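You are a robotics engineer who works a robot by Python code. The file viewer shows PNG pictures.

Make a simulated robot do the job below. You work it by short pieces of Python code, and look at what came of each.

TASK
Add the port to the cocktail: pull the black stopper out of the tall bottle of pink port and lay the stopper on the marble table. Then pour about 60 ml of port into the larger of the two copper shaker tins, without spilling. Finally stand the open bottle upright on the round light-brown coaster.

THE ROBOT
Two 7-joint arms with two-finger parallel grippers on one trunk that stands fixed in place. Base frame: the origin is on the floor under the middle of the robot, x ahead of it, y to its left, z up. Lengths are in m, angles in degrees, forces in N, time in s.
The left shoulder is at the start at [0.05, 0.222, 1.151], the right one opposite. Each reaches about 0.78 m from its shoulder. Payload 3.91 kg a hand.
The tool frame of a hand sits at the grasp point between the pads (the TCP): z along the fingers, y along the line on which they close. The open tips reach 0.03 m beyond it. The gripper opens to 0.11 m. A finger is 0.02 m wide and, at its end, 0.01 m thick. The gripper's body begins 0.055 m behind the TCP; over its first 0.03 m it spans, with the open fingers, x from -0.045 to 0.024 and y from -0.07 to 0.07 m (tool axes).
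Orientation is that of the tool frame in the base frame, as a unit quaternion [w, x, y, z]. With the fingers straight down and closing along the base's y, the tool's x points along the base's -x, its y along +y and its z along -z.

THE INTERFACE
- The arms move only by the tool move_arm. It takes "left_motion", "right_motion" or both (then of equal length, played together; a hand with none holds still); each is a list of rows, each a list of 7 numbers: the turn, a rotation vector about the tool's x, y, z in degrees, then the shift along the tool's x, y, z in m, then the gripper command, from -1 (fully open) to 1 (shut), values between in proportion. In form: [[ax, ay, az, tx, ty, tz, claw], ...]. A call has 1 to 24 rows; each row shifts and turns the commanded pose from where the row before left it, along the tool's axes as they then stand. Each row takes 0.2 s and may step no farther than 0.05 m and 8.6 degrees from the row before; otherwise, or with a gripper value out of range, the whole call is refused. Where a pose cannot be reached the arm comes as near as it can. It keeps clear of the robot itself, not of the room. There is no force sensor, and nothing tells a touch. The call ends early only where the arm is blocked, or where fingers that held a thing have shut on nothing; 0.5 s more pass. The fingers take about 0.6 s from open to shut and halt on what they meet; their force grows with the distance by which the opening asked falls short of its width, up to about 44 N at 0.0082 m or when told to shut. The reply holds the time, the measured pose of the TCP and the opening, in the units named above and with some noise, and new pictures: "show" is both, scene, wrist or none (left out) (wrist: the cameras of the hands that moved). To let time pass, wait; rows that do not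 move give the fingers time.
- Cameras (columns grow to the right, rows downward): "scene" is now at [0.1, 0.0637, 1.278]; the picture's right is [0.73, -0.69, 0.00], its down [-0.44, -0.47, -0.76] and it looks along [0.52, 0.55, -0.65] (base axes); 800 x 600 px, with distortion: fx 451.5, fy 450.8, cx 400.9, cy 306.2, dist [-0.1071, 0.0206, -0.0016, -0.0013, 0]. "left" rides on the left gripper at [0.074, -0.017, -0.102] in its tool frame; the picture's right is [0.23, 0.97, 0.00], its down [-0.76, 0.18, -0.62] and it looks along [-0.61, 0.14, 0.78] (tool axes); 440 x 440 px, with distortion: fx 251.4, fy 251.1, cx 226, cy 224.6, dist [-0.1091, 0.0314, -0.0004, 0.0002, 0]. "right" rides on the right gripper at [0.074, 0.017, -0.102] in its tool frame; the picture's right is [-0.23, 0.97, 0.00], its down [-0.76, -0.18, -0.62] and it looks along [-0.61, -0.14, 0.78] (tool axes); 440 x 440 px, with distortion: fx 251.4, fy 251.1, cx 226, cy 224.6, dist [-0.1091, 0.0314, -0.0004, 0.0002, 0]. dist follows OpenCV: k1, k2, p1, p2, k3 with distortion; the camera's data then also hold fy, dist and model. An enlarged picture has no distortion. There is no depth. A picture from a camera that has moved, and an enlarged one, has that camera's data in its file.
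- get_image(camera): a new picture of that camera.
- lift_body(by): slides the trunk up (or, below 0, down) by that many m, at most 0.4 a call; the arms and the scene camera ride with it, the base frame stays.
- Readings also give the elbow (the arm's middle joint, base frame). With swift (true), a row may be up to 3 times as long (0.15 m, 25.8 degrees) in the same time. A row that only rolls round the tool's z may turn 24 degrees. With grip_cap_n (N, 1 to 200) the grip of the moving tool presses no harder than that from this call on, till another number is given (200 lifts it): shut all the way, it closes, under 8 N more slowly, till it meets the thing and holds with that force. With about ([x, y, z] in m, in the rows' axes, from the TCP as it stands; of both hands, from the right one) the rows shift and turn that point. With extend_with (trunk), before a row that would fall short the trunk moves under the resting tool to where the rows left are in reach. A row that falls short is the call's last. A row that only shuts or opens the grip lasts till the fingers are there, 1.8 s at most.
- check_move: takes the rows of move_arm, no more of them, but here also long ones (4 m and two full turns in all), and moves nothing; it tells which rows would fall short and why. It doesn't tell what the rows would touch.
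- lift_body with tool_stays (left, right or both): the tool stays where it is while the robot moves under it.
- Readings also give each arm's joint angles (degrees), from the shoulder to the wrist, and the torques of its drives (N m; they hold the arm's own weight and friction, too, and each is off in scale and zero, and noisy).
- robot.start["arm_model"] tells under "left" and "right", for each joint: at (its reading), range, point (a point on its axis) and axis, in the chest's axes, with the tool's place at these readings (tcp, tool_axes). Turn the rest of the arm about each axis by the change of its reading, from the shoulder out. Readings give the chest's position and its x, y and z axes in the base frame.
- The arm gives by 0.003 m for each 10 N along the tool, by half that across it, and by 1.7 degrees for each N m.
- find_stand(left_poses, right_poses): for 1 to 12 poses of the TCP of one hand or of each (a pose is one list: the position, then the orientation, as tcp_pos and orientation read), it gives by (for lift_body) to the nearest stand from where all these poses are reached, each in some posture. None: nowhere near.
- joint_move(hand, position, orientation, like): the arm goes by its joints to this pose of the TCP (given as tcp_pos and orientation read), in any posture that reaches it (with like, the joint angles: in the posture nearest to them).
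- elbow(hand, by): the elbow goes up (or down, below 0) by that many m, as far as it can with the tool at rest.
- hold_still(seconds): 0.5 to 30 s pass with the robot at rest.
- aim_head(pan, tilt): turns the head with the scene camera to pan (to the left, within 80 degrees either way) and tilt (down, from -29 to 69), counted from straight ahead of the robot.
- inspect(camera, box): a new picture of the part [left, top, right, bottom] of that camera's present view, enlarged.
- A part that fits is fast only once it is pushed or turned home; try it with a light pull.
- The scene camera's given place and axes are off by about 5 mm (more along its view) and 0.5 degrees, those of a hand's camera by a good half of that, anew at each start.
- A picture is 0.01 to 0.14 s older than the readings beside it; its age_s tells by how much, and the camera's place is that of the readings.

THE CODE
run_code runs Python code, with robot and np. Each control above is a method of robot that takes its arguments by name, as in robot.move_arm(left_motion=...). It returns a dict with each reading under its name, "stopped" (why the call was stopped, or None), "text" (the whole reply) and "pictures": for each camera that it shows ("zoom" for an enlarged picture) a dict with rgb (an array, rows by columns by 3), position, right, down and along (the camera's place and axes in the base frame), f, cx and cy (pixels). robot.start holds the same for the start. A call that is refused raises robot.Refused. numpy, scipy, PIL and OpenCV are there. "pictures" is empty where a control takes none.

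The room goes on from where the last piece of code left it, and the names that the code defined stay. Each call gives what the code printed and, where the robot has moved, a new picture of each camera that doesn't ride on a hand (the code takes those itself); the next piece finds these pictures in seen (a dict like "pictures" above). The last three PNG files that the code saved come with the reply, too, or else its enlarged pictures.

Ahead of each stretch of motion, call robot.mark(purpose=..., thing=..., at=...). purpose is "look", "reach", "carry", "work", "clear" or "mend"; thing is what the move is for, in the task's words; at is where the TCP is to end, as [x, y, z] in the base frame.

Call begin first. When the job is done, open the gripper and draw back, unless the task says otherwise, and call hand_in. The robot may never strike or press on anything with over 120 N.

Request:
begin()

```text
The code runs in /workdir/runs/start0.
t: 0.0
left_tcp_pos: [0.34, 0.4716, 1.2302]
left_orientation: [0.0, 0.001, 1.0, 0.0]
left_opening: 0.11
left_joint angles: [-0.1, 123.7, 16.7, 82.1, 122.9, -108.2, 2.7]
left_joint torques: [6.55, 9.94, 4.12, -2.15, 0.02, -0.12, 0.18]
left_elbow: [0.0704, 0.4687, 1.3209]
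right_tcp_pos: [0.2751, 0.0432, 1.1906]
right_orientation: [0.0, 0.0, 1.0, 0.0]
right_opening: 0.1098
right_joint angles: [114.0, 3.9, -67.7, 97.3, -61.7, 108.5, -77.1]
right_joint torques: [8.06, 2.76, 4.33, -1.74, 0.1, 0.02, -0.05]
right_elbow: [0.3179, -0.2234, 1.2795]
trunk travel left (down, up): [-0.393, 0.089]
chest position: [-0.0007, 0.0001, 1.1513]
chest axes: [[1.0, 0.0004, 0.0], [-0.0004, 1.0, 0.0], [0.0, 0.0, 1.0]]
head pan, tilt: [46.7, 40.4]
at 0 s; pictures: scene
```

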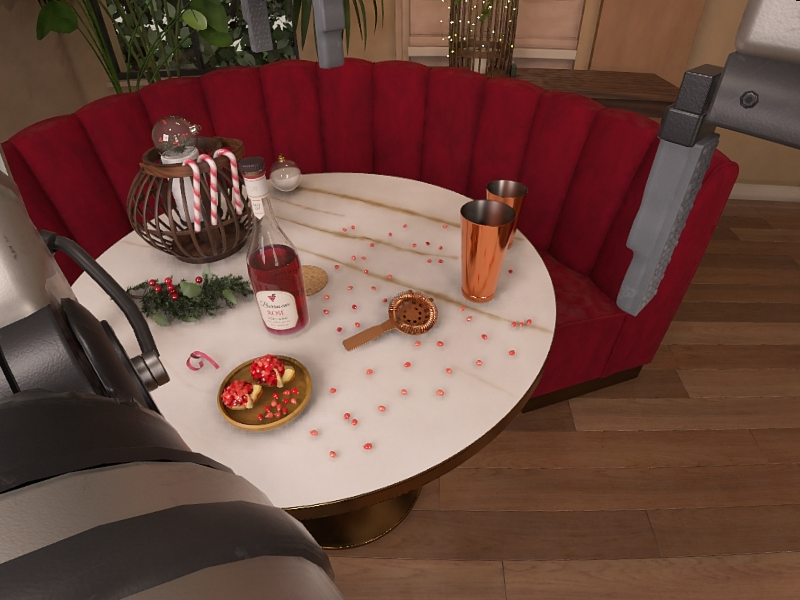

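```python
import json
s=robot.start
for k,v in s.items():
    if k=='pictures':
        for c,p in v.items():
            print(c,{kk:(vv if kk!='rgb' else vv.shape) for kk,vv in p.items()})
    else: print(k,v)
from PIL import Image
r=robot.inspect(camera='scene',box=[190,140,390,350])
print(r['text'])
z0=r['pictures']['zoom']; print({kk:(vv if kk!='rgb' else vv.shape) for kk,vv in z0.items()})
r=robot.inspect(camera='scene',box=[420,160,580,320])
z1=r['pictures']['zoom']
```

```text
stopped None
text t: 0.0
left_tcp_pos: [0.34, 0.4716, 1.2302]
left_orientation: [0.0, 0.001, 1.0, 0.0]
left_opening: 0.11
left_joint angles: [-0.1, 123.7, 16.7, 82.1, 122.9, -108.2, 2.7]
left_joint torques: [6.55, 9.94, 4.12, -2.15, 0.02, -0.12, 0.18]
left_elbow: [0.0704, 0.4687, 1.3209]
right_tcp_pos: [0.2751, 0.0432, 1.1906]
right_orientation: [0.0, 0.0, 1.0, 0.0]
right_opening: 0.1098
right_joint angles: [114.0, 3.9, -67.7, 97.3, -61.7, 108.5, -77.1]
right_joint torques: [8.06, 2.76, 4.33, -1.74, 0.1, 0.02, -0.05]
right_elbow: [0.3179, -0.2234, 1.2795]
trunk travel left (down, up): [-0.393, 0.089]
chest position: [-0.0007, 0.0001, 1.1513]
chest axes: [[1.0, 0.0004, 0.0], [-0.0004, 1.0, 0.0], [0.0, 0.0, 1.0]]
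head pan, tilt: [46.7, 40.4]
t 0.0
left_tcp_pos [0.34, 0.4716, 1.2302]
left_orientation [0.0, 0.001, 1.0, 0.0]
left_opening 0.11
left_joint angles [-0.1, 123.7, 16.7, 82.1, 122.9, -108.2, 2.7]
left_joint torques [6.55, 9.94, 4.12, -2.15, 0.02, -0.12, 0.18]
left_elbow [0.0704, 0.4687, 1.3209]
right_tcp_pos [0.2751, 0.0432, 1.1906]
right_orientation [0.0, 0.0, 1.0, 0.0]
right_opening 0.1098
right_joint angles [114.0, 3.9, -67.7, 97.3, -61.7, 108.5, -77.1]
right_joint torques [8.06, 2.76, 4.33, -1.74, 0.1, 0.02, -0.05]
right_elbow [0.3179, -0.2234, 1.2795]
trunk travel left (down, up) [-0.393, 0.089]
chest position [-0.0007, 0.0001, 1.1513]
chest axes [[1.0, 0.0004, 0.0], [-0.0004, 1.0, 0.0], [0.0, 0.0, 1.0]]
head pan, tilt [46.7, 40.4]
scene {'position': array([0.1   , 0.0637, 1.278 ]), 'right': array([ 0.7276, -0.6861,  0.    ]), 'down': array([-0.4443, -0.4712, -0.762 ]), 'along': array([ 0.5227,  0.5544, -0.6476]), 'f': 451.5, 'cx': 400.9, 'cy': 306.2, 'fy': 450.8, 'dist': array([-0.1071,  0.0206, -0.0016, -0.0013,  0.    ]), 'model': 'radial', 'age_s': 0.042, 'rgb': (600, 800, 3)}
right {'position': array([0.2021, 0.0603, 1.2922]), 'right': array([2.261e-01, 9.741e-01, 8.000e-04]), 'down': array([ 0.7617, -0.1773,  0.6233]), 'along': array([ 0.6074, -0.1403, -0.782 ]), 'f': 251.4, 'cx': 226.0, 'cy': 224.6, 'fy': 251.1, 'dist': array([-0.1091,  0.0314, -0.0004,  0.0002,  0.    ]), 'model': 'radial', 'age_s': 0.04, 'rgb': (440, 440, 3)}
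left {'position': array([0.2663, 0.4544, 1.3336]), 'right': array([-2.285e-01,  9.736e-01,  2.000e-04]), 'down': array([0.7614, 0.1786, 0.6232]), 'along': array([ 0.6067,  0.1425, -0.7821]), 'f': 251.4, 'cx': 226.0, 'cy': 224.6, 'fy': 251.1, 'dist': array([-0.1091,  0.0314, -0.0004,  0.0002,  0.    ]), 'model': 'radial', 'age_s': 0.022, 'rgb': (440, 440, 3)}
arm_model {'left': {'at': [-0.05, 123.66, 16.74, 82.14, 122.93, -108.21, 2.7], 'range': [[-66.0, 170.0], [-23.0, 147.0], [-147.0, 147.0], [2.0, 144.0], [-164.0, 164.0], [-115.0, 115.0], [-172.0, 172.0]], 'point': [[0.05, 0.1578, 0.0], [0.05, 0.2222, 0.0], [0.05, 0.2966, 0.0495], [0.0693, 0.4667, 0.1697], [0.1542, 0.4796, 0.2089], [0.34, 0.4709, 0.27], [0.34, 0.4709, 0.215]], 'axis': [[0.0, -1.0, 0.0], [1.0, 0.0, -0.0009], [-0.0005, -0.8323, -0.5543], [0.2873, 0.5308, -0.7973], [-0.9489, 0.0443, -0.3124], [-0.0466, -0.9989, 0.0], [0.0, 0.0, 1.0]], 'slides': [False, False, False, False, False, False, False], 'tcp': [0.34, 0.4709, 0.08], 'tool_axes': [[-1.0, -0.0004, 0.0], [-0.0004, 1.0, 0.0], [0.0, 0.0, -1.0]]}, 'right': {'at': [114.02, 3.86, -67.71, 97.28, -61.67, 108.5, -77.09], 'range': [[-66.0, 170.0], [-23.0, 147.0], [-147.0, 147.0], [2.0, 144.0], [-164.0, 164.0], [-115.0, 115.0], [-172.0, 172.0]], 'point': [[0.05, -0.1578, 0.0], [0.05, -0.2222, 0.0], [0.1314, -0.2283, 0.0363], [0.3193, -0.2238, 0.1283], [0.3175, -0.1376, 0.1666], [0.276, 0.0434, 0.2287], [0.276, 0.0434, 0.1737]], 'axis': [[0.0, -1.0, 0.0], [0.4071, 0.0, -0.9134], [0.9113, -0.0673, 0.4062], [-0.4, -0.3784, 0.8347], [-0.2122, 0.9243, 0.3173], [-0.9746, -0.2237, 0.0], [0.0, 0.0, -1.0]], 'slides': [False, False, False, False, False, False, False], 'tcp': [0.276, 0.0434, 0.0387], 'tool_axes': [[-1.0, -0.0003, 0.0], [-0.0003, 1.0, 0.0], [0.0, 0.0, -1.0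]]}}
2.77 times; it has an f, cx and cy of its own
{'position': array([0.1   , 0.0637, 1.278 ]), 'right': array([ 0.7276, -0.6861,  0.    ]), 'down': array([-0.4443, -0.4712, -0.762 ]), 'along': array([ 0.5227,  0.5544, -0.6476]), 'f': 1249.6, 'cx': 717.2, 'cy': 476.6, 'age_s': 0.042, 'rgb': (602, 800, 3)}
at 0 s; pictures: 002_zoom.png, 003_zoom.png
```

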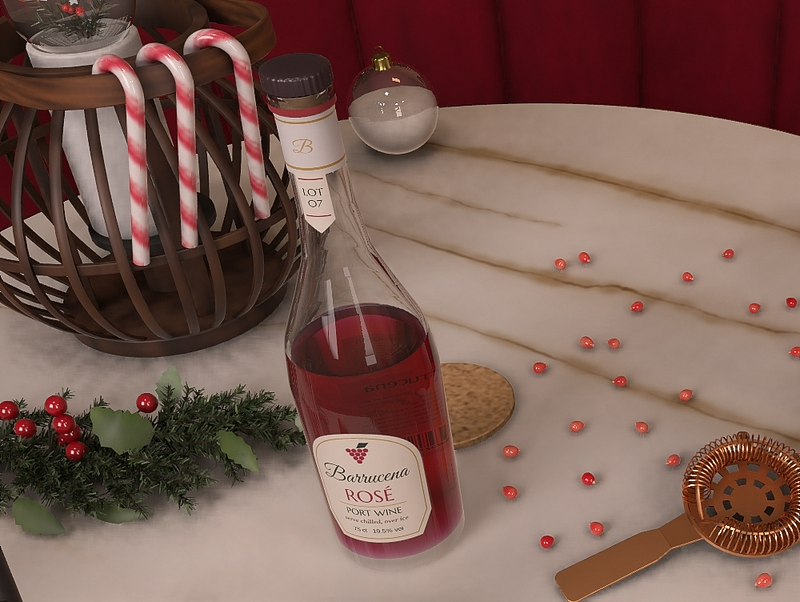

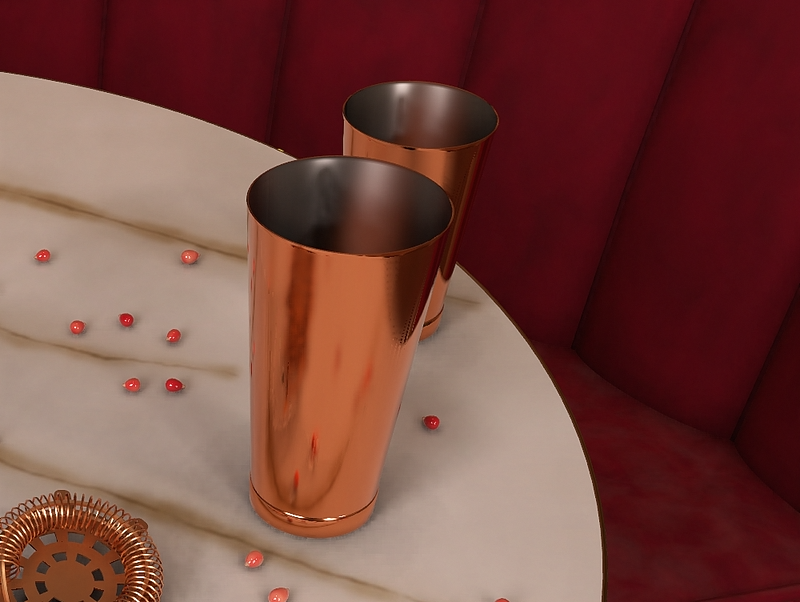

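```python
P0={}
for c in ['scene','left','right']:
    r=robot.get_image(camera=c)
    P0[c]=r['pictures'][c]
    print(c,{kk:(vv if kk!='rgb' else vv.shape) for kk,vv in P0[c].items()})
for c in ['left','right']:
    Image.fromarray(P0[c]['rgb']).resize((880,880),Image.LANCZOS).save(f'{c}0.png')
```

```text
scene {'position': array([0.1   , 0.0637, 1.278 ]), 'right': array([ 0.7276, -0.6861,  0.    ]), 'down': array([-0.4443, -0.4712, -0.762 ]), 'along': array([ 0.5227,  0.5544, -0.6476]), 'f': 451.5, 'cx': 400.9, 'cy': 306.2, 'fy': 450.8, 'dist': array([-0.1071,  0.0206, -0.0016, -0.0013,  0.    ]), 'model': 'radial', 'age_s': 0.042, 'rgb': (600, 800, 3)}
left {'position': array([0.2663, 0.4544, 1.3336]), 'right': array([-2.285e-01,  9.736e-01,  2.000e-04]), 'down': array([0.7614, 0.1786, 0.6232]), 'along': array([ 0.6067,  0.1425, -0.7821]), 'f': 251.4, 'cx': 226.0, 'cy': 224.6, 'fy': 251.1, 'dist': array([-0.1091,  0.0314, -0.0004,  0.0002,  0.    ]), 'model': 'radial', 'age_s': 0.022, 'rgb': (440, 440, 3)}
right {'position': array([0.2021, 0.0603, 1.2922]), 'right': array([2.261e-01, 9.741e-01, 8.000e-04]), 'down': array([ 0.7617, -0.1773,  0.6233]), 'along': array([ 0.6074, -0.1403, -0.782 ]), 'f': 251.4, 'cx': 226.0, 'cy': 224.6, 'fy': 251.1, 'dist': array([-0.1091,  0.0314, -0.0004,  0.0002,  0.    ]), 'model': 'radial', 'age_s': 0.04, 'rgb': (440, 440, 3)}
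at 0 s; pictures: left0.png, right0.png
```

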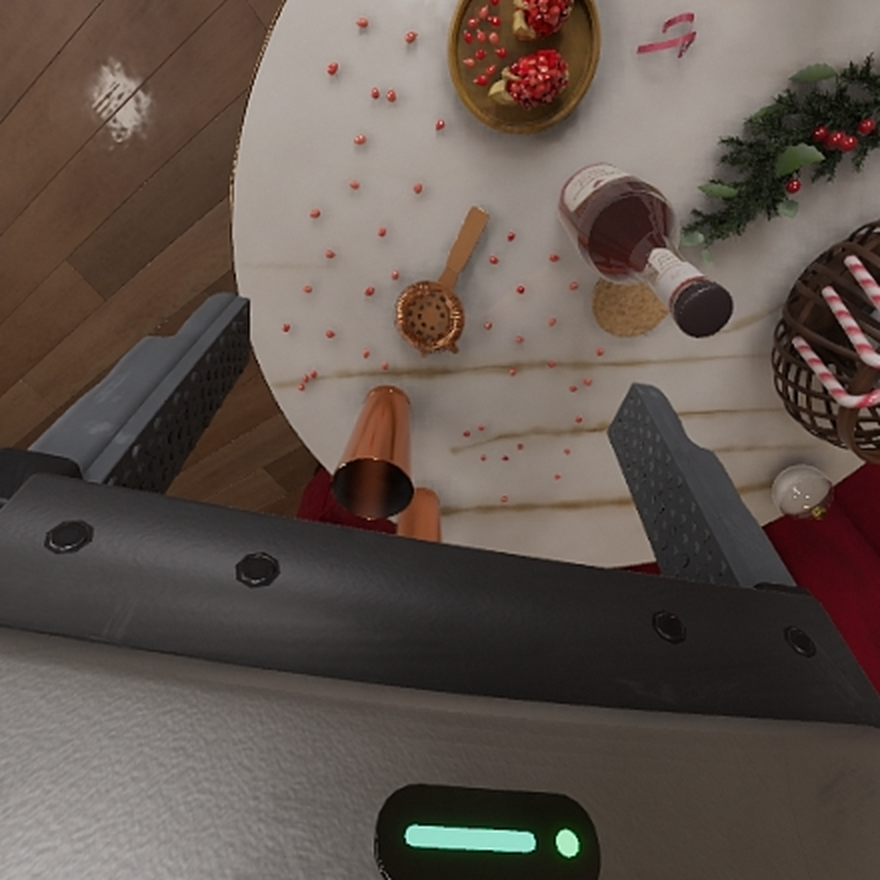

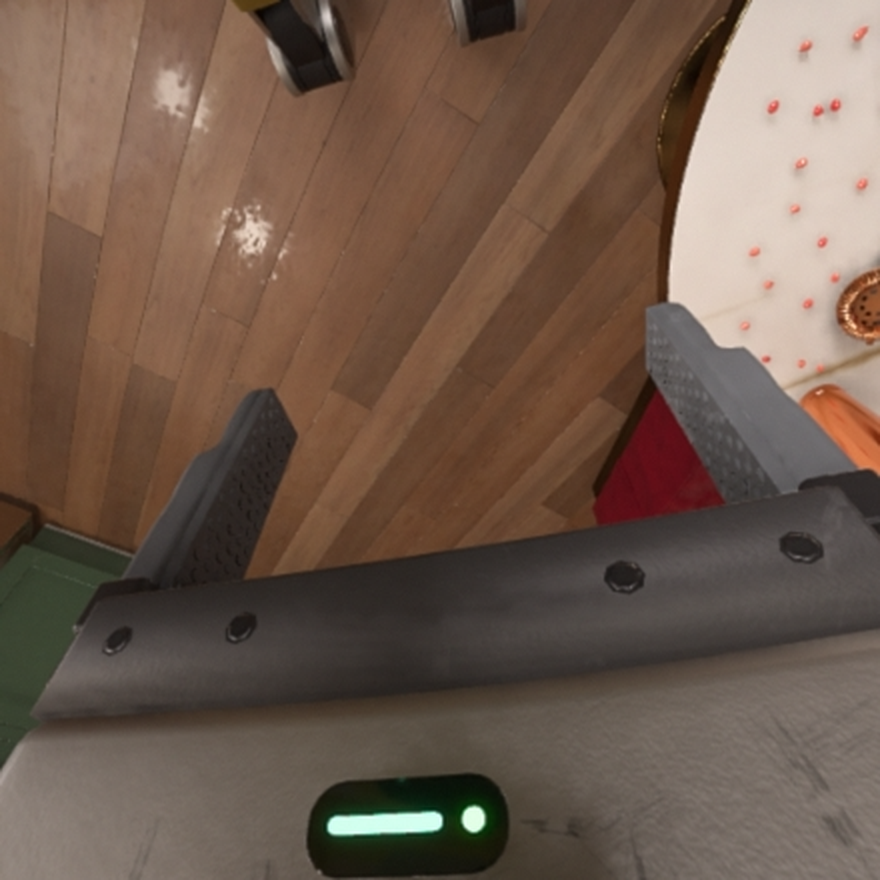

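```python
import cv2
from scipy.spatial.transform import Rotation as Rot
from scipy.optimize import least_squares
np.set_printoptions(precision=4,suppress=True,linewidth=150)
def camR(p):
    R=np.array([p['right'],p['down'],p['along']]).T
    U,S,Vt=np.linalg.svd(R); return U@Vt
def KD(p):
    K=np.array([[p['f'],0,p['cx']],[0,p.get('fy',p['f']),p['cy']],[0,0,1.]])
    d=np.array(p.get('dist',np.zeros(5)),float)
    return K,d
def ray(p,uv):
    K,d=KD(p)
    xy=cv2.undistortPointsIter(np.array(uv,float).reshape(-1,1,2),K,d,None,None,(cv2.TERM_CRITERIA_COUNT|cv2.TERM_CRITERIA_EPS,50,1e-9)).reshape(2)
    v=camR(p)@np.array([xy[0],xy[1],1]); return np.array(p['position'],float),v/np.linalg.norm(v)
def proj(p,X):
    K,d=KD(p); X=np.array(X,float).reshape(-1,3)
    Xc=(X-p['position'])@camR(p)
    uv,_=cv2.projectPoints(Xc.reshape(-1,1,3),np.zeros(3),np.zeros(3),K,d)
    return uv.reshape(-1,2)
def tri(*obs):
    A=np.zeros((3,3));b=np.zeros(3);rs=[]
    for p,uv in obs:
        o,v=ray(p,uv);M=np.eye(3)-np.outer(v,v);A+=M;b+=M@o;rs.append((o,v))
    X=np.linalg.solve(A,b)
    return X,[float(np.linalg.norm(np.cross(X-o,v))) for o,v in rs]
def onz(p,uv,z):
    o,v=ray(p,uv);return o+v*(z-o[2])/v[2]
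def seeds(p):
    im=p['rgb'].astype(int)
    m=((im[...,0]-im[...,1])>45).astype(np.uint8)
    n,l,st,c=cv2.connectedComponentsWithStats(m)
    return np.array([c[i] for i in range(1,n) if 3<=st[i,4]<90])
SS={c:seeds(P0[c]) for c in P0}
def near(c,uv):
    d=np.linalg.norm(SS[c]-uv,axis=1);return SS[c][d.argmin()]
pairs=[((333,454),(363,22),(806,46)),((367,446),(333,69),(773,106)),((314,432),(411,37),(860,34)),((382,408),(360,140),(801,163)),((441,392),(315,213),(755,252)),((512,352),(286,328),(766,359)),((370,372),(418,188),(862,184)),((407,364),(382,232),(822,242)),((440,344),(370,291),(808,303))]
for a,b,c in pairs:
    a=near('scene',a);b=near('left',np.array(b)/2-.25);c=near('right',np.array(c)/2-.25)
    print(tri((P0['scene'],a),(P0['left'],b)),tri((P0['right'],c),(P0['left'],b)))
zl1=robot.inspect(camera='left',box=[270,70,380,180])['pictures']['zoom']
zl2=robot.inspect(camera='left',box=[150,185,240,275])['pictures']['zoom']
zs2=robot.inspect(camera='scene',box=[210,145,300,235])['pictures']['zoom']
```

```text
(array([0.2503, 0.3617, 0.7475]), [0.004765737212854737, 0.004765737212854659]) (array([0.2461, 0.3659, 0.7613]), [0.0004130032703284053, 0.00041300327032838257])
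(array([0.2924, 0.3387, 0.7481]), [0.004149585223998862, 0.004149585223998724]) (array([0.2877, 0.3433, 0.7619]), [0.00040308638264299214, 0.00040308638264300196])
(array([0.2517, 0.407 , 0.7466]), [0.004776295609187155, 0.004776295609187241]) (array([0.2472, 0.4103, 0.7617]), [0.000644292912299668, 0.0006442929122996797])
(array([0.349 , 0.3735, 0.7465]), [0.0037529383792687327, 0.003752938379268781]) (array([0.3427, 0.3774, 0.7617]), [0.0007927364525807414, 0.0007927364525807818])
(array([0.4316, 0.3345, 0.7475]), [0.002790733600719908, 0.0027907336007198806]) (array([0.4237, 0.3392, 0.7631]), [0.0009458528942845185, 0.0009458528942844641])
(array([0.577 , 0.309 , 0.7485]), [0.0011982085887260671, 0.0011982085887260897]) (array([0.5242, 0.3319, 0.8301]), [0.007429696773904454, 0.007429696773904596])
(array([0.3822, 0.4406, 0.7449]), [0.003542631798372866, 0.003542631798373092]) (array([0.3741, 0.4427, 0.7634]), [0.001362357744183556, 0.0013623577441833521])
(array([0.4367, 0.41  , 0.7453]), [0.0027594346424147918, 0.0027594346424148035]) (array([0.4273, 0.4128, 0.764 ]), [0.0014192409596887755, 0.0014192409596887564])
(array([0.5087, 0.4064, 0.745 ]), [0.0022935363711120977, 0.0022935363711121333]) (array([0.4969, 0.4093, 0.7646]), [0.001428742116592119, 0.0014287421165922745])
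at 0 s; pictures: 007_zoom.png, 008_zoom.png, 009_zoom.png
```

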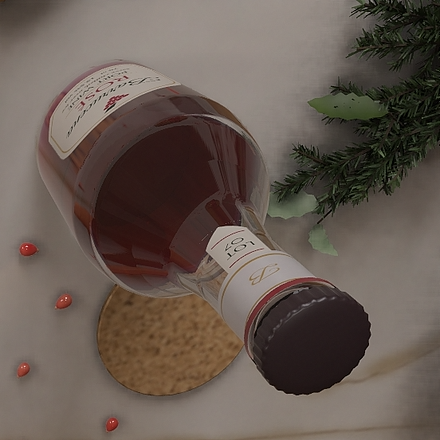

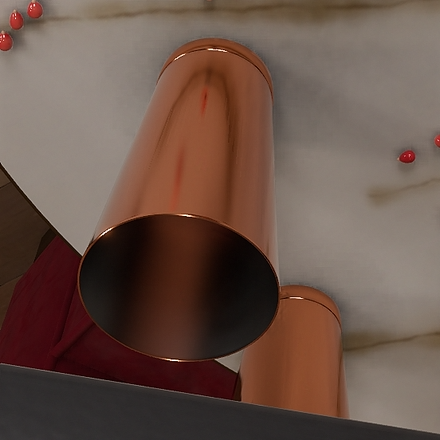

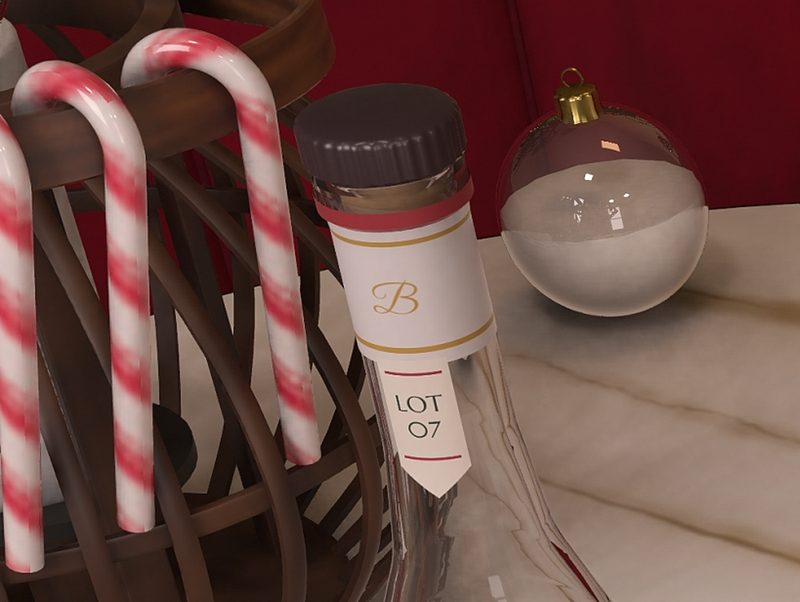

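```python
def adj(p,e):
    # e: 3 rotation (rad, cam axes) + 3 shift (cam axes)
    R=camR(p); R2=R@Rot.from_rotvec(e[:3]).as_matrix()
    q=dict(p); q['position']=np.array(p['position'])+R@e[3:6]; q['right'],q['down'],q['along']=R2.T
    return q
def seeds2(p,amin=3,amax=90):
    im=p['rgb'].astype(float)
    red=np.clip(im[...,0]-im[...,1]-18,0,None)
    m=(red>22).astype(np.uint8)
    n,l,st,c=cv2.connectedComponentsWithStats(m)
    return np.array([c[i] for i in range(1,n) if amin<=st[i,4]<amax])
# high-res views
zs=[robot.inspect(camera='scene',box=[290,215,560,470])['pictures']['zoom']]
zl=[robot.inspect(camera='left',box=b)['pictures']['zoom'] for b in ([130,0,260,130],[130,90,260,220],[210,100,340,230],[210,160,320,270])]
zr=[robot.inspect(camera='right',box=b)['pictures']['zoom'] for b in ([340,0,440,100],[340,90,440,190])]
Sz={'scene':[(p,seeds2(p,15,400)) for p in zs],'left':[(p,seeds2(p,15,500)) for p in zl],'right':[(p,seeds2(p,25,1200)) for p in zr]}
pts={}
for c in Sz:
    L=[]
    for p,S in Sz[c]:
        h,w=p['rgb'].shape[:2]
        for uv in S:
            if 14<uv[0]<w-14 and 14<uv[1]<h-14: L.append((p,uv,onz(p,uv,0.758)))
    pts[c]=L; print(c,len(L))
import matplotlib; matplotlib.use('Agg'); import matplotlib.pyplot as plt
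plt.figure(figsize=(9,9))
for c,mk in zip(pts,'o+x'):
    A=np.array([x[2] for x in pts[c]]); plt.plot(A[:,0],A[:,1],mk,label=c,mfc='none')
plt.axis('equal');plt.legend();plt.grid();plt.savefig('seeds.png')
```

```text
scene 56
left 85
right 18
Traceback (most recent call last):
  File "code4", line 26, in <module>
    import matplotlib; matplotlib.use('Agg'); import matplotlib.pyplot as plt
    ^^^^^^^^^^^^^^^^^
ModuleNotFoundError: No module named 'matplotlib'
at 0 s; pictures: 014_zoom.png, 015_zoom.png, 016_zoom.png
```

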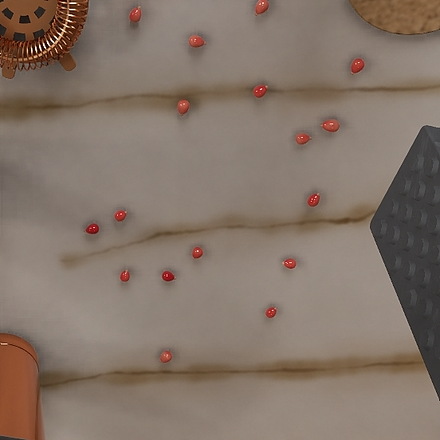

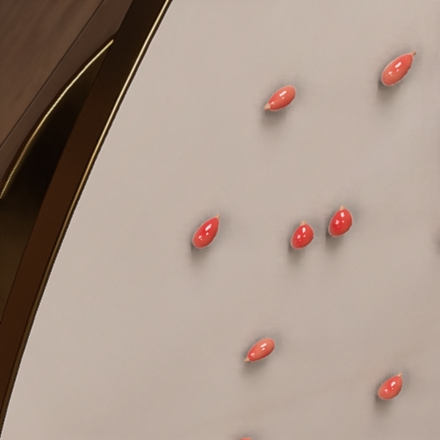

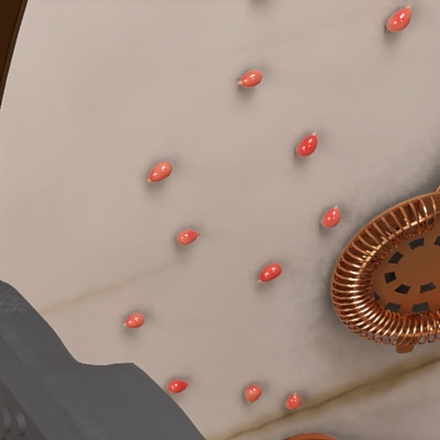

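```python
E={c:np.zeros(6) for c in pts}; zt=0.758
def match(E,zt,thr):
    W={c:np.array([onz(adj(p,E[c]),uv,zt) for p,uv,_ in pts[c]]) for c in pts}
    M=[]
    for a,b in [('scene','left'),('right','left'),('right','scene')]:
        D=np.linalg.norm(W[a][:,None]-W[b][None],axis=2)
        for i in range(len(D)):
            j=D[i].argmin()
            X=W[a][i]
            if np.linalg.norm(X[:2]-[0.245,0.505])<0.085 or np.linalg.norm(X[:2]-[0.525,0.47])<0.05: continue
            if D[i,j]<thr: M.append((a,i,b,j,D[i,j]))
    return M
sig={'scene':np.array([np.radians(.5)/1.4]*3+[.0035,.0035,.006]),'left':np.array([np.radians(.3)/1.4]*3+[.002,.002,.0035]),'right':np.array([np.radians(.3)/1.4]*3+[.002,.002,.0035])}
names=['scene','left','right']
def res(x,M):
    E={c:x[6*i:6*i+6] for i,c in enumerate(names)}
    r=[]
    for a,i,b,j,_ in M:
        r+=list((onz(adj(pts[a][i][0],E[a]),pts[a][i][1],x[18])-onz(adj(pts[b][j][0],E[b]),pts[b][j][1],x[18]))[:2]/0.0007)
    return np.array(r+[v for c in names for v in E[c]/sig[c]])
# initial: manual pairs
x=np.r_[np.zeros(18),0.758]
M=[]
for a,b,c in pairs:
    if a==(512,352): continue
    ids=[]
    for cam,uv in zip(names,[np.array(a),np.array(b)/2,np.array(c)/2]):
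        X=onz(P0[cam],uv,0.758); D=[np.linalg.norm(X-q[2]) for q in pts[cam]]; ids.append((int(np.argmin(D)),min(D)))
    if ids[0][1]<.005 and ids[1][1]<.005: M.append(('scene',ids[0][0],'left',ids[1][0],0))
    if ids[2][1]<.005 and ids[1][1]<.005: M.append(('right',ids[2][0],'left',ids[1][0],0))
for thr in [0.008,0.004,0.003,None]:
    sol=least_squares(res,x,args=(M,),loss='soft_l1',f_scale=2,x_scale=0.003);x=sol.x
    E={c:x[6*i:6*i+6] for i,c in enumerate(names)};zt=x[18]
    print(len(M),np.sqrt(np.mean(sol.fun[:-18]**2)),zt,[np.r_[np.degrees(E[c][:3]),E[c][3:]*1000].round(2) for c in names])
    if thr: M=match(E,zt,thr)
print(np.sqrt(np.diag(np.linalg.inv(sol.jac.T@sol.jac))))
```

```text
16 0.20761774400940908 0.7570346105288317 [array([ 0.33, -0.39,  0.27, -4.37, -3.66, -4.4 ]), array([ 0.05,  0.15, -0.18, -0.15, -0.6 ,  3.64]), array([-0.04, -0.23,  0.11, -0.87,  0.56,  1.01])]
80 0.18818102706600123 0.7573498823906211 [array([ 0.23, -0.54,  0.33, -2.23, -5.33, -4.86]), array([ 0.03,  0.16, -0.22, -0.07, -0.57,  3.82]), array([-0.12, -0.25,  0.17, -0.86, -0.04,  0.59])]
80 0.18579461005551579 0.7574073870872051 [array([ 0.22, -0.54,  0.33, -2.19, -5.4 , -4.9 ]), array([ 0.04,  0.16, -0.22, -0.06, -0.58,  3.84]), array([-0.12, -0.25,  0.17, -0.86, -0.04,  0.59])]
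80 0.1855992861380571 0.7574191929244497 [array([ 0.22, -0.54,  0.34, -2.18, -5.41, -4.91]), array([ 0.04,  0.16, -0.22, -0.06, -0.58,  3.84]), array([-0.12, -0.25,  0.17, -0.86, -0.04,  0.59])]
[0.0017 0.0024 0.002  0.002  0.0026 0.0025 0.0022 0.0031 0.0028 0.0019 0.0017 0.0026 0.0024 0.003  0.0027 0.0019 0.0017 0.0025 0.0055]
at 0 s; pictures: none, as the robot has not moved
```

```python
def A(p,c): return adj(p,E[c])
def fitcirc(obs,x0,fixz=None):
    def r(x):
        z=x[2] if fixz is None else fixz
        return [np.linalg.norm(onz(p,uv,z)[:2]-x[:2])-x[3] for p,L in obs for uv in L]
    s=least_squares(r,x0); 
    if fixz is not None: s.x[2]=fixz
    return s.x,np.abs(s.fun).max()
tinrim=fitcirc([(A(z1,'scene'),[(247,197),(454,215),(335,155),(370,256),(290,241),(420,245),(280,165),(410,170)]),(A(zl2,'left'),[(79,280),(281,297),(170,214),(190,360),(110,230),(250,244),(120,340),(250,342)])],[.6,.4,.93,.045])
print('tin rim',tinrim)
print('tin base',fitcirc([(A(z1,'scene'),[(251,503),(270,526),(315,537),(355,529),(377,505)]),(A(zl2,'left'),[(162,70),(185,45),(215,38),(250,50),(272,85)])],[.6,.4,.755,.03]))
print('stopper top',tri((A(zs2,'scene'),(378,114)),(A(zl1,'left'),(315,345))))
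print('coaster',fitcirc([(A(z0,'scene'),[(445,363),(480,365),(505,378),(515,398),(505,420),(480,435),(455,442)]),(A(zl1,'left'),[(97,330),(101,305),(108,366),(130,388),(165,394),(205,384),(235,360)])],[.5,.7,.76,.045]))
print('small rim',[fitcirc([(A(z1,'scene'),[(343,110),(498,120),(415,81),(430,150),(370,138),(480,141),(365,88),(470,93)])],[.6,.4,.93,.045],z) for z in (.88,.9,.91)])
print('small base',fitcirc([(A(zl2,'left'),[(285,286),(300,285),(320,290),(335,303),(341,318)]),(A(z1,'scene'),[(422,339),(433,333),(440,322)])],[.7,.4,.755,.03],.755))
zb=robot.inspect(camera='scene',box=[230,225,330,345])['pictures']['zoom']
zsl=robot.inspect(camera='left',box=[315,115,385,185])['pictures']['zoom']
zst=robot.inspect(camera='scene',box=[220,0,370,100])['pictures']['zoom']
```

```text
tin rim (array([0.6593, 0.4578, 0.9233, 0.0458]), np.float64(0.001344293619486396))
tin base (array([-425.2344, -205.3663,    0.758 ,  472.9994]), np.float64(0.0248743241938314))
stopper top (array([0.3462, 0.6281, 1.0534]), [0.00048594335954131883, 0.000485943359541351])
coaster (array([ 273.1753, -123.1776,    1.307 ,  299.6022]), np.float64(0.0014491051350091766))
small rim [(array([0.8343, 0.5411, 0.88  , 0.0424]), np.float64(0.0006894081934845572)), (array([0.7979, 0.5176, 0.9   , 0.0403]), np.float64(0.0006553996473241744)), (array([0.7798, 0.5059, 0.91  , 0.0393]), np.float64(0.0006383775316369245))]
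small base (array([-535.5752, -268.5984,    0.755 ,  600.1218]), np.float64(0.02003996673875008))
at 0 s; pictures: 017_zoom.png, 018_zoom.png, 019_zoom.png
```

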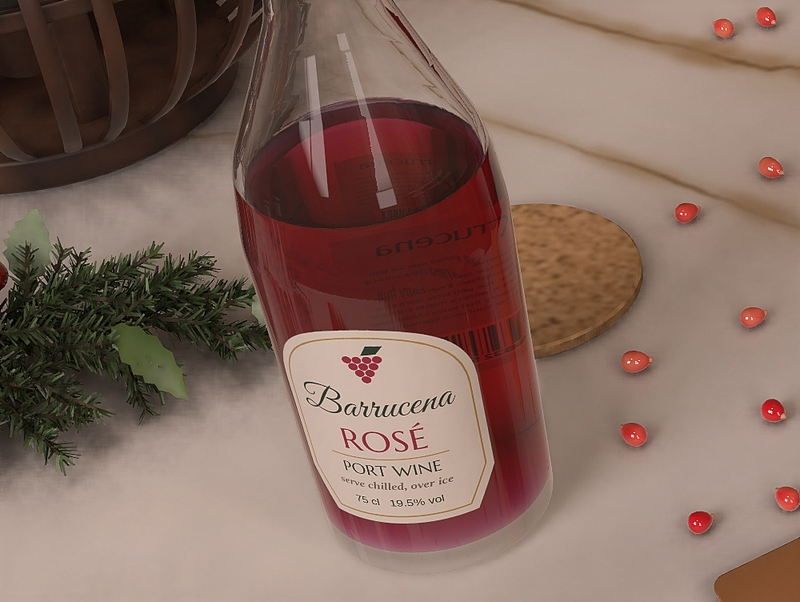

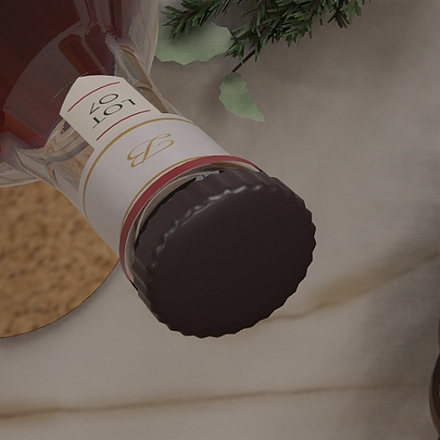

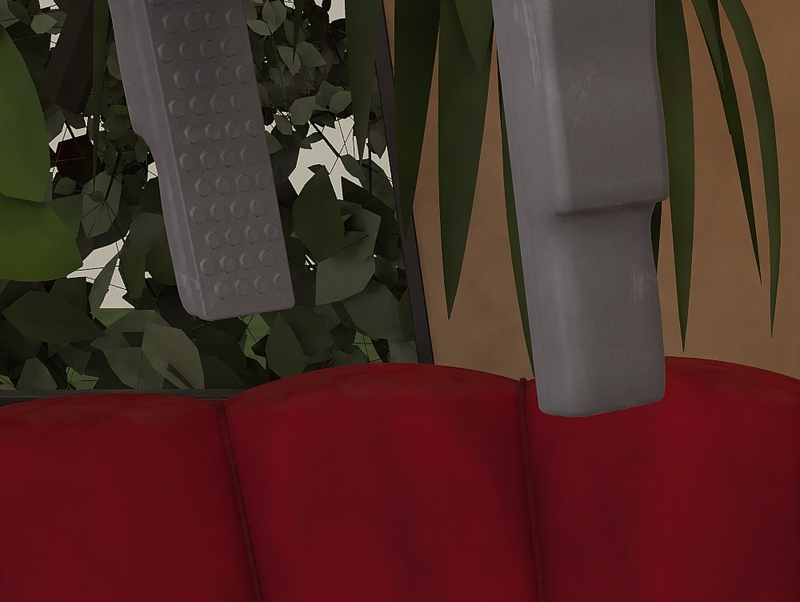

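```python
tips=[[.33,.5266,1.2002],[.35,.5266,1.2002],[.33,.4066,1.2002],[.35,.4066,1.2002],[.33,.4166,1.2002],[.33,.5366,1.2002]]
print(proj(zst,tips)); print(proj(A(zst,'scene'),tips))
co=[(A(z0,'scene'),[(445,363),(480,365),(505,378),(515,398),(505,420),(480,435),(455,442)]),(A(zl1,'left'),[(97,330),(101,305),(108,366),(130,388),(165,394),(205,384),(235,360)])]
print('coaster',fitcirc(co,[.47,.66,.76,.045]))
print([onz(p,uv,.76) for p,L in co for uv in L])
print('tin base',fitcirc([(A(z1,'scene'),[(251,503),(270,526),(315,537),(355,529),(377,505)]),(A(zl2,'left'),[(162,70),(185,45),(215,38),(250,50),(272,85)])],[.659,.458,.755,.03]))
print('small base',fitcirc([(A(zl2,'left'),[(285,286),(300,285),(320,290),(335,303),(341,318)]),(A(z1,'scene'),[(422,339),(433,333),(440,322)])],[.8,.52,.755,.03],.755))
print('bottle base',fitcirc([(A(zb,'scene'),[(333,535),(360,561),(420,574),(480,564),(530,535),(552,492)]),(A(zl1,'left'),[(37,145),(45,105),(75,72),(120,58)])],[.346,.628,.755,.038]))
```

```text
[[167.193  264.7443]
 [260.6171 251.9369]
 [533.7132 363.6194]
 [633.5587 345.7314]
 [498.0843 354.0079]
 [141.736  257.8769]]
[[205.2054 328.6292]
 [296.2894 313.9915]
 [568.4303 429.3385]
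 [665.8497 409.3192]
 [533.1336 419.552 ]
 [179.9672 321.6315]]
coaster (array([0.4358, 0.7174, 0.7596, 0.05  ]), np.float64(0.0021644788985787228))
[array([0.4643, 0.7563, 0.76  ]), array([0.4813, 0.7363, 0.76  ]), array([0.4849, 0.7102, 0.76  ]), array([0.4758, 0.6854, 0.76  ]), array([0.4556, 0.6694, 0.76  ]), array([0.4335, 0.6675, 0.76  ]), array([0.4168, 0.673 , 0.76  ]), array([0.4517, 0.6696, 0.76  ]), array([0.4358, 0.6654, 0.76  ]), array([0.4729, 0.6866, 0.76  ]), array([0.484 , 0.7075, 0.76  ]), array([0.4826, 0.7324, 0.76  ]), array([0.4696, 0.7553, 0.76  ]), array([0.4494, 0.7664, 0.76  ])]
tin base (array([0.6601, 0.4579, 0.7533, 0.0322]), np.float64(0.0011759460814929623))
small base (array([0.8279, 0.5371, 0.755 , 0.03  ]), np.float64(0.00048630268547092403))
bottle base (array([0.3461, 0.6288, 0.7551, 0.0389]), np.float64(0.0012098410527345838))
at 0 s; pictures: none, as the robot has not moved
```

```python
from PIL import ImageDraw
ZT=0.754; B0=np.array([0.3462,0.6284,ZT])
def rectify(p,c,O,U,V,ur,vr,res=0.00025):
    us=np.arange(ur[0],ur[1],res);vs=np.arange(vr[1],vr[0],-res)
    G=O[None,None]+us[None,:,None]*U+vs[:,None,None]*V
    uv=proj(A(p,c),G.reshape(-1,3)).reshape(len(vs),len(us),2).astype(np.float32)
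    return cv2.remap(p['rgb'],uv[...,0],uv[...,1],cv2.INTER_CUBIC)
def grid(im,ur,vr,res,step,col=(0,255,255,70)):
    I=Image.fromarray(im).convert('RGB');d=ImageDraw.Draw(I,'RGBA')
    for u in np.arange(np.ceil(ur[0]/step)*step,ur[1],step):
        x=(u-ur[0])/res;d.line([x,0,x,I.height],fill=col);d.text((x+2,2),f'{u*1000:.0f}',fill=(255,255,0))
    for v in np.arange(np.ceil(vr[0]/step)*step,vr[1],step):
        y=(vr[1]-v)/res;d.line([0,y,I.width,y],fill=col);d.text((2,y-10),f'{v*1000:.0f}',fill=(255,255,0))
    return I
ur=(-0.05,1.0);vr=(0.15,1.25)
grid(rectify(P0['scene'],'scene',np.array([0,0,ZT+.002]),np.array([1,0,0.]),np.array([0,1,0.]),ur,vr,0.001),ur,vr,0.001,0.1).save('top.png')
def sil(p,c,uv,O=B0,ax=np.array([0,0,1.])):
    o,v=ray(A(p,c),uv); n=np.cross(v,ax);n/=np.linalg.norm(n)
    t=np.linalg.lstsq(np.array([v,-ax,n]).T,O-o,rcond=None)[0]
    return round(t[1]*1000,1),round(t[2]*1000,1)
for uv in [(293,124),(301,160),(463,112),(467,145),(313,185),(467,165),(315,208),(473,187),(329,228),(470,207),(357,342),(496,322),(385,480),(522,440),(386,560),(550,515),(610,600)]:
    print(uv,sil(zs2,'scene',uv))
for uv in [(263,10),(248,90),(234,160),(236,210),(245,260),(280,385),(325,525),(395,0),(450,72),(490,135),(507,190),(522,290),(545,430),(553,490)]:
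    print(uv,sil(zb,'scene',uv))
zn=robot.inspect(camera='scene',box=[225,150,290,215])['pictures']['zoom']
zm=robot.inspect(camera='scene',box=[225,195,315,295])['pictures']['zoom']
Image.fromarray(zn['rgb']).save('zn.png');Image.fromarray(zm['rgb']).save('zm.png')
```

```text
(293, 124) (np.float64(299.8), np.float64(16.3))
(301, 160) (np.float64(292.2), np.float64(16.6))
(463, 112) (np.float64(297.5), np.float64(-17.4))
(467, 145) (np.float64(290.5), np.float64(-16.8))
(313, 185) (np.float64(286.6), np.float64(15.5))
(467, 165) (np.float64(286.2), np.float64(-16.0))
(315, 208) (np.float64(281.7), np.float64(16.2))
(473, 187) (np.float64(281.3), np.float64(-16.2))
(329, 228) (np.float64(277.0), np.float64(14.5))
(470, 207) (np.float64(277.1), np.float64(-14.7))
(357, 342) (np.float64(251.0), np.float64(14.6))
(496, 322) (np.float64(250.7), np.float64(-14.9))
(385, 480) (np.float64(217.9), np.float64(16.0))
(522, 440) (np.float64(222.1), np.float64(-15.0))
(386, 560) (np.float64(198.5), np.float64(20.1))
(550, 515) (np.float64(202.5), np.float64(-17.6))
(610, 600) (np.float64(178.4), np.float64(-27.0))
(263, 10) (np.float64(201.7), np.float64(17.9))
(248, 90) (np.float64(176.9), np.float64(27.8))
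(234, 160) (np.float64(154.5), np.float64(37.1))
(236, 210) (np.float64(137.1), np.float64(40.5))
(245, 260) (np.float64(118.4), np.float64(42.0))
(280, 385) (np.float64(67.5), np.float64(42.2))
(325, 525) (np.float64(3.6), np.float64(40.6))
(395, 0) (np.float64(197.6), np.float64(-19.7))
(450, 72) (np.float64(170.7), np.float64(-31.4))
(490, 135) (np.float64(146.4), np.float64(-39.7))
(507, 190) (np.float64(125.1), np.float64(-41.8))
(522, 290) (np.float64(84.9), np.float64(-40.6))
(545, 430) (np.float64(23.5), np.float64(-39.5))
(553, 490) (np.float64(-4.7), np.float64(-38.3))
at 0 s; pictures: top.png, zn.png, zm.png
```

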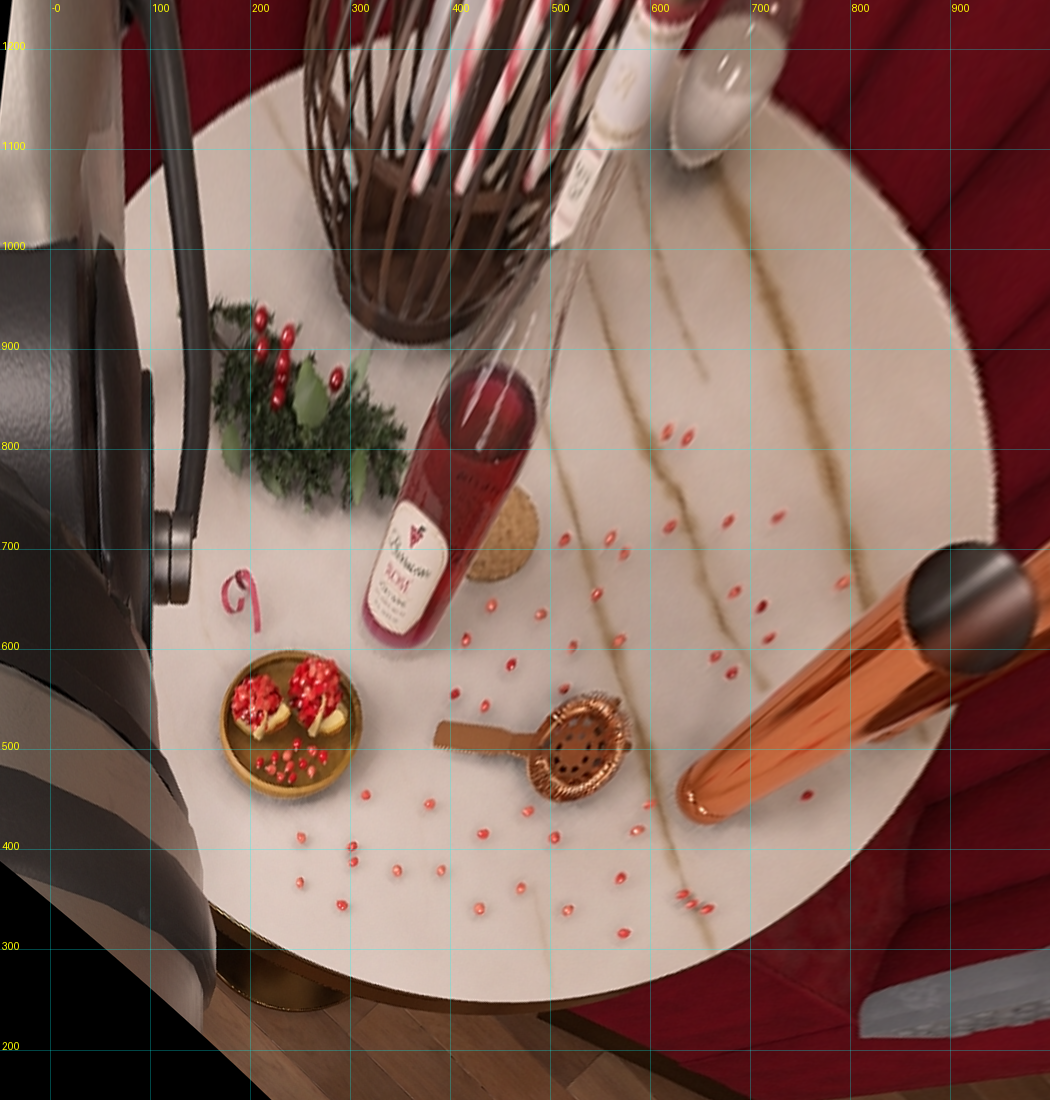

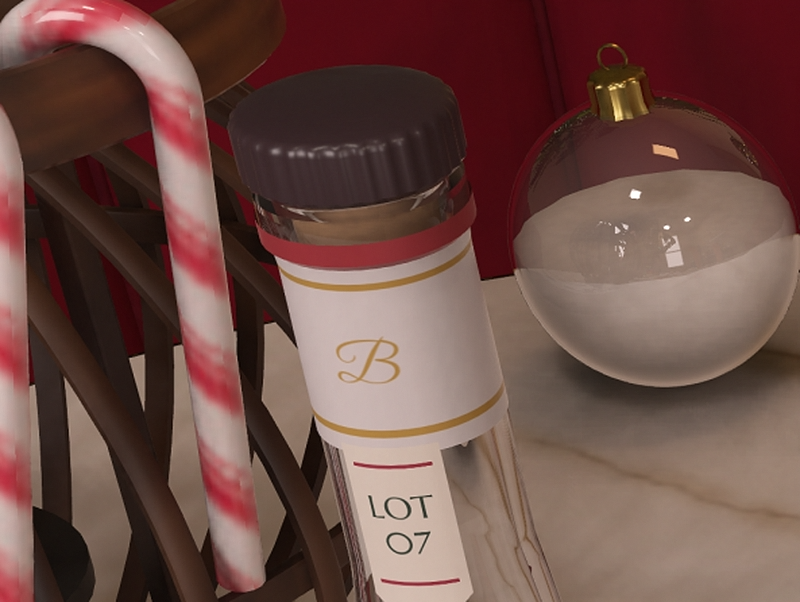

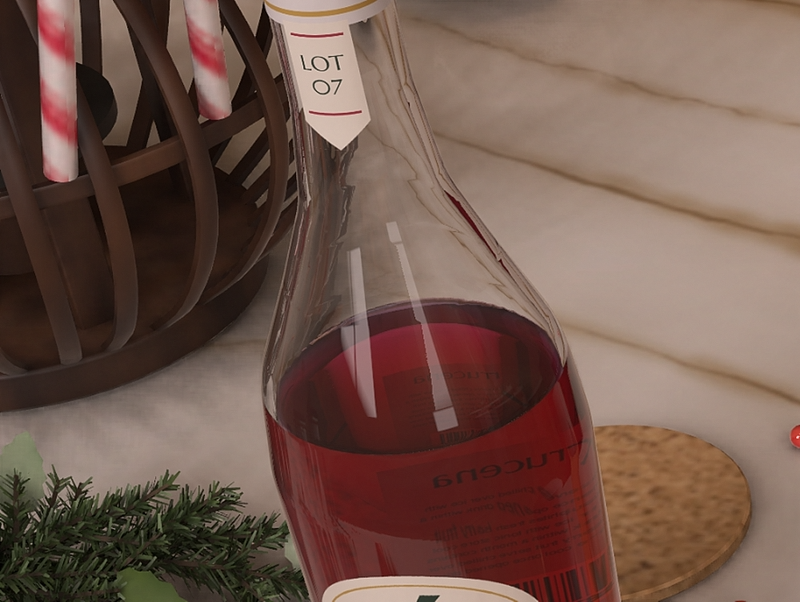

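```python
AM=robot.start['arm_model']
def fk(hand,q,cz=1.1513,full=False):
    m=AM[hand];R=np.eye(3);t=np.zeros(3);P=[];AX=[]
    for i in range(7):
        a=np.array(m['axis'][i]);a=a/np.linalg.norm(a);p=np.array(m['point'][i])
        P.append(R@p+t+[0,0,cz]);AX.append(R@a)
        Ri=cv2.Rodrigues(a*np.radians(q[i]-m['at'][i]))[0]
        t=R@(p-Ri@p)+t;R=R@Ri
    pos=R@np.array(m['tcp'])+t+[0,0,cz];Rt=R@np.array(m['tool_axes']).T
    return (pos,Rt,np.array(P),np.array(AX)) if full else (pos,Rt)
def rv(R): return Rot.from_matrix(R).as_rotvec()
def ik(hand,pos,R,q0,cz=1.1513,w=1e-5):
    rg=np.array(AM[hand]['range']);q0=np.clip(q0,rg[:,0]+1.01,rg[:,1]-1.01)
    def r(q):
        p,Rq=fk(hand,q,cz);return np.r_[p-pos,0.2*rv(Rq@R.T),w*(q-q0)]
    def J(q):
        p,Rq,P,AX=fk(hand,q,cz,True)
        return np.vstack([np.cross(AX,p-P).T*np.pi/180,0.2*AX.T*np.pi/180,w*np.eye(7)])
    s=least_squares(r,q0,jac=J,bounds=(rg[:,0]+1,rg[:,1]-1),max_nfev=60)
    return s.x,np.linalg.norm(s.fun[:6])
def side(yaw,pitch):
    y,p=np.radians([yaw,pitch]);z=np.array([np.cos(y)*np.cos(p),np.sin(y)*np.cos(p),-np.sin(p)])
    x=np.array([np.cos(y)*np.sin(p),np.sin(y)*np.sin(p),np.cos(p)]);return np.array([x,np.cross(z,x),z]).T
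def quat(R): q=Rot.from_matrix(R).as_quat();return [float(q[3]),float(q[0]),float(q[1]),float(q[2])]
def Rq(q): return Rot.from_quat([q[1],q[2],q[3],q[0]]).as_matrix()
def allik(hand,pos,R,cz,n=30):
    rg=np.array(AM[hand]['range']);rng=np.random.default_rng(0);out=[]
    for i in range(n):
        q,e=ik(hand,np.array(pos),R,rng.uniform(rg[:,0],rg[:,1]),cz,1e-6)
        if e<1e-3: out.append(q)
    out.sort(key=lambda q:(q[5]>0,fk(hand,q,cz,True)[2][3][2]))
    for q in out: print('  ',q.round(0),fk(hand,q,cz,True)[2][3].round(3))
print('pom',tri((A(P0['scene'],'scene'),(268,362)),(A(P0['left'],'left'),(272,35))))
for cz in (1.1513,1.05):
    print('left',cz);allik('left',B0+[0,0,.107],side(50,15),cz,20)
    print('right',cz);allik('right',[.36,.33,.80],side(60,45),cz,20)
print(robot.find_stand(right_poses=[[.36,.33,.80]+quat(side(60,45))])['text'])
```

```text
pom (array([0.2528, 0.5293, 0.8046]), [0.005646024742611513, 0.005646024742611433])
left 1.1513
   [-39.  53.  19. 102. -29. -46. -81.] [-0.044  0.463  1.003]
   [ 27.  91. -81. 102. -22. -64. -39.] [0.059 0.52  1.142]
   [ 23.  91. -77. 102. -22. -64. -38.] [0.059 0.52  1.142]
   [-29.  93. -27. 102. -22. -65. -36.] [0.069 0.52  1.149]
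   [   7.   -1.   61.  102. -163.   32.  -24.] [0.097 0.236 0.857]
   [  27.   -8.   81.  102. -152.   41.  -58.] [0.189 0.203 0.888]
   [-20.  24.  35. 102. 163.  32.  49.] [-0.026  0.352  0.894]
   [-20.  24.  35. 102. 163.  32.  50.] [-0.026  0.353  0.894]
   [-28.  35.  28. 102. 155.  37.  73.] [-0.046  0.402  0.934]
   [  49.   -7.  102.  102. -151.   51.  -85.] [0.271 0.205 0.951]
   [  68.    1.  121.  102. -155.   61. -108.] [0.322 0.243 1.031]
   [  83.   12.  135.  102. -162.   68. -128.] [0.334 0.298 1.101]
   [  90.   92. -142.  102.  157.   64.  139.] [0.051 0.52  1.135]
   [165.  88. 140. 102. 158.  65. 143.] [0.064 0.52  1.146]
   [159.  87. 146. 102. 158.  65. 143.] [0.066 0.52  1.147]
right 1.1513
left 1.05
   [ -35.   45.   39.  115.   -6.  -50. -117.] [-0.054  0.44   0.875]
   [ -43.   51.   39.  115.   -8.  -51. -105.] [-0.059  0.462  0.91 ]
   [-49.  55.  40. 115.  -9. -52. -99.] [-0.059  0.474  0.933]
   [ 28. 107. -71. 115. -12. -60. -47.] [0.024 0.513 1.113]
right 1.05
by: None
at 0 s; pictures: scene
```

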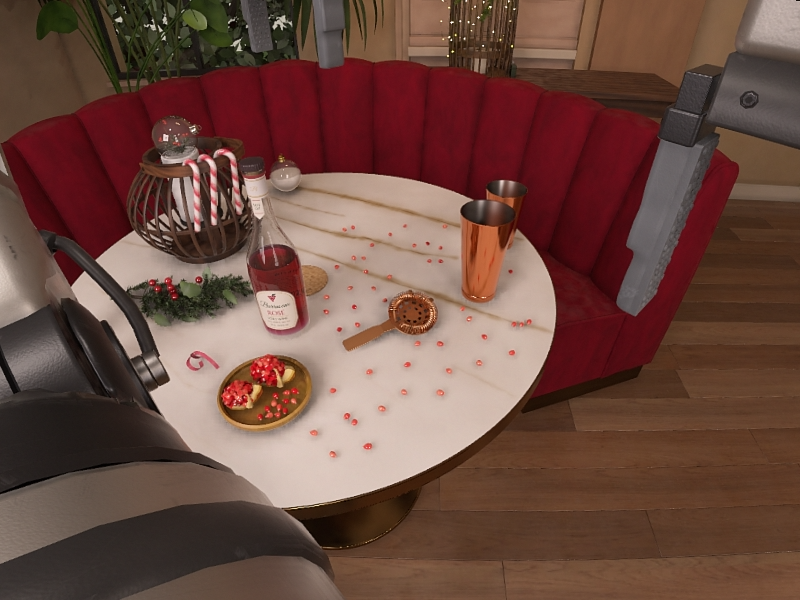

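```python
qR0=np.array(AM['right']['at']);qL0=np.array(AM['left']['at'])
def best(hand,pos,R,cz,n=6):
    rg=np.array(AM[hand]['range']);rng=np.random.default_rng(1);o=[ik(hand,np.array(pos),R,rng.uniform(rg[:,0],rg[:,1]),cz,1e-6) for i in range(n)]
    return min(o,key=lambda a:a[1])
for S in ([.35,.31],[.35,.335],[.33,.42]):
  for pitch in (25,35,45,60):
    for yaw in (70,85):
        R=side(yaw,pitch);p=np.array(S+[.785])-0.02*R[:,2]
        print(S,pitch,yaw,[round(best('right',p,R,cz)[1],3) for cz in (1.15,1.1,1.05,1.0,.95)],robot.find_stand(right_poses=[list(map(float,p))+quat(R)])['text'])
```

```text
[0.35, 0.31] 25 70 [np.float64(0.0), np.float64(0.0), np.float64(0.0), np.float64(0.0), np.float64(0.0)] by: -0.1
[0.35, 0.31] 25 85 [np.float64(0.0), np.float64(0.0), np.float64(0.0), np.float64(0.0), np.float64(0.0)] by: -0.2
[0.35, 0.31] 35 70 [np.float64(0.0), np.float64(0.0), np.float64(0.0), np.float64(0.0), np.float64(0.0)] by: -0.1
[0.35, 0.31] 35 85 [np.float64(0.0), np.float64(0.0), np.float64(0.0), np.float64(0.0), np.float64(0.0)] by: -0.2
[0.35, 0.31] 45 70 [np.float64(0.0), np.float64(0.0), np.float64(0.0), np.float64(0.0), np.float64(0.0)] by: -0.2
[0.35, 0.31] 45 85 [np.float64(0.0), np.float64(0.0), np.float64(0.0), np.float64(0.0), np.float64(0.0)] by: -0.2
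[0.35, 0.31] 60 70 [np.float64(0.015), np.float64(0.013), np.float64(0.012), np.float64(0.011), np.float64(0.011)] by: None
[0.35, 0.31] 60 85 [np.float64(0.015), np.float64(0.01), np.float64(0.008), np.float64(0.008), np.float64(0.008)] by: None
[0.35, 0.335] 25 70 [np.float64(0.0), np.float64(0.0), np.float64(0.0), np.float64(0.0), np.float64(0.0)] by: -0.2
[0.35, 0.335] 25 85 [np.float64(0.0), np.float64(0.0), np.float64(0.0), np.float64(0.0), np.float64(0.0)] by: -0.2
[0.35, 0.335] 35 70 [np.float64(0.0), np.float64(0.0), np.float64(0.0), np.float64(0.0), np.float64(0.0)] by: -0.2
[0.35, 0.335] 35 85 [np.float64(0.0), np.float64(0.0), np.float64(0.0), np.float64(0.0), np.float64(0.0)] by: -0.2
[0.35, 0.335] 45 70 [np.float64(0.005), np.float64(0.001), np.float64(0.0), np.float64(0.0), np.float64(0.0)] by: -0.2
[0.35, 0.335] 45 85 [np.float64(0.004), np.float64(0.0), np.float64(0.0), np.float64(0.0), np.float64(0.0)] by: -0.2
[0.35, 0.335] 60 70 [np.float64(0.035), np.float64(0.032), np.float64(0.031), np.float64(0.031), np.float64(0.031)] by: None
[0.35, 0.335] 60 85 [np.float64(0.034), np.float64(0.03), np.float64(0.028), np.float64(0.027), np.float64(0.027)] by: None
[0.33, 0.42] 25 70 [np.float64(0.053), np.float64(0.045), np.float64(0.041), np.float64(0.041), np.float64(0.042)] by: None
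[0.33, 0.42] 25 85 [np.float64(0.052), np.float64(0.042), np.float64(0.036), np.float64(0.033), np.float64(0.032)] by: None
[0.33, 0.42] 35 70 [np.float64(0.062), np.float64(0.056), np.float64(0.054), np.float64(0.054), np.float64(0.055)] by: None
[0.33, 0.42] 35 85 [np.float64(0.061), np.float64(0.053), np.float64(0.049), np.float64(0.047), np.float64(0.047)] by: None
[0.33, 0.42] 45 70 [np.float64(0.076), np.float64(0.072), np.float64(0.071), np.float64(0.071), np.float64(0.071)] by: None
[0.33, 0.42] 45 85 [np.float64(0.074), np.float64(0.069), np.float64(0.066), np.float64(0.065), np.float64(0.064)] by: None
[0.33, 0.42] 60 70 [np.float64(0.103), np.float64(0.1), np.float64(0.099), np.float64(0.099), np.float64(0.1)] by: None
[0.33, 0.42] 60 85 [np.float64(0.101), np.float64(0.098), np.float64(0.096), np.float64(0.095), np.float64(0.095)] by: None
at 0 s; pictures: scene
```

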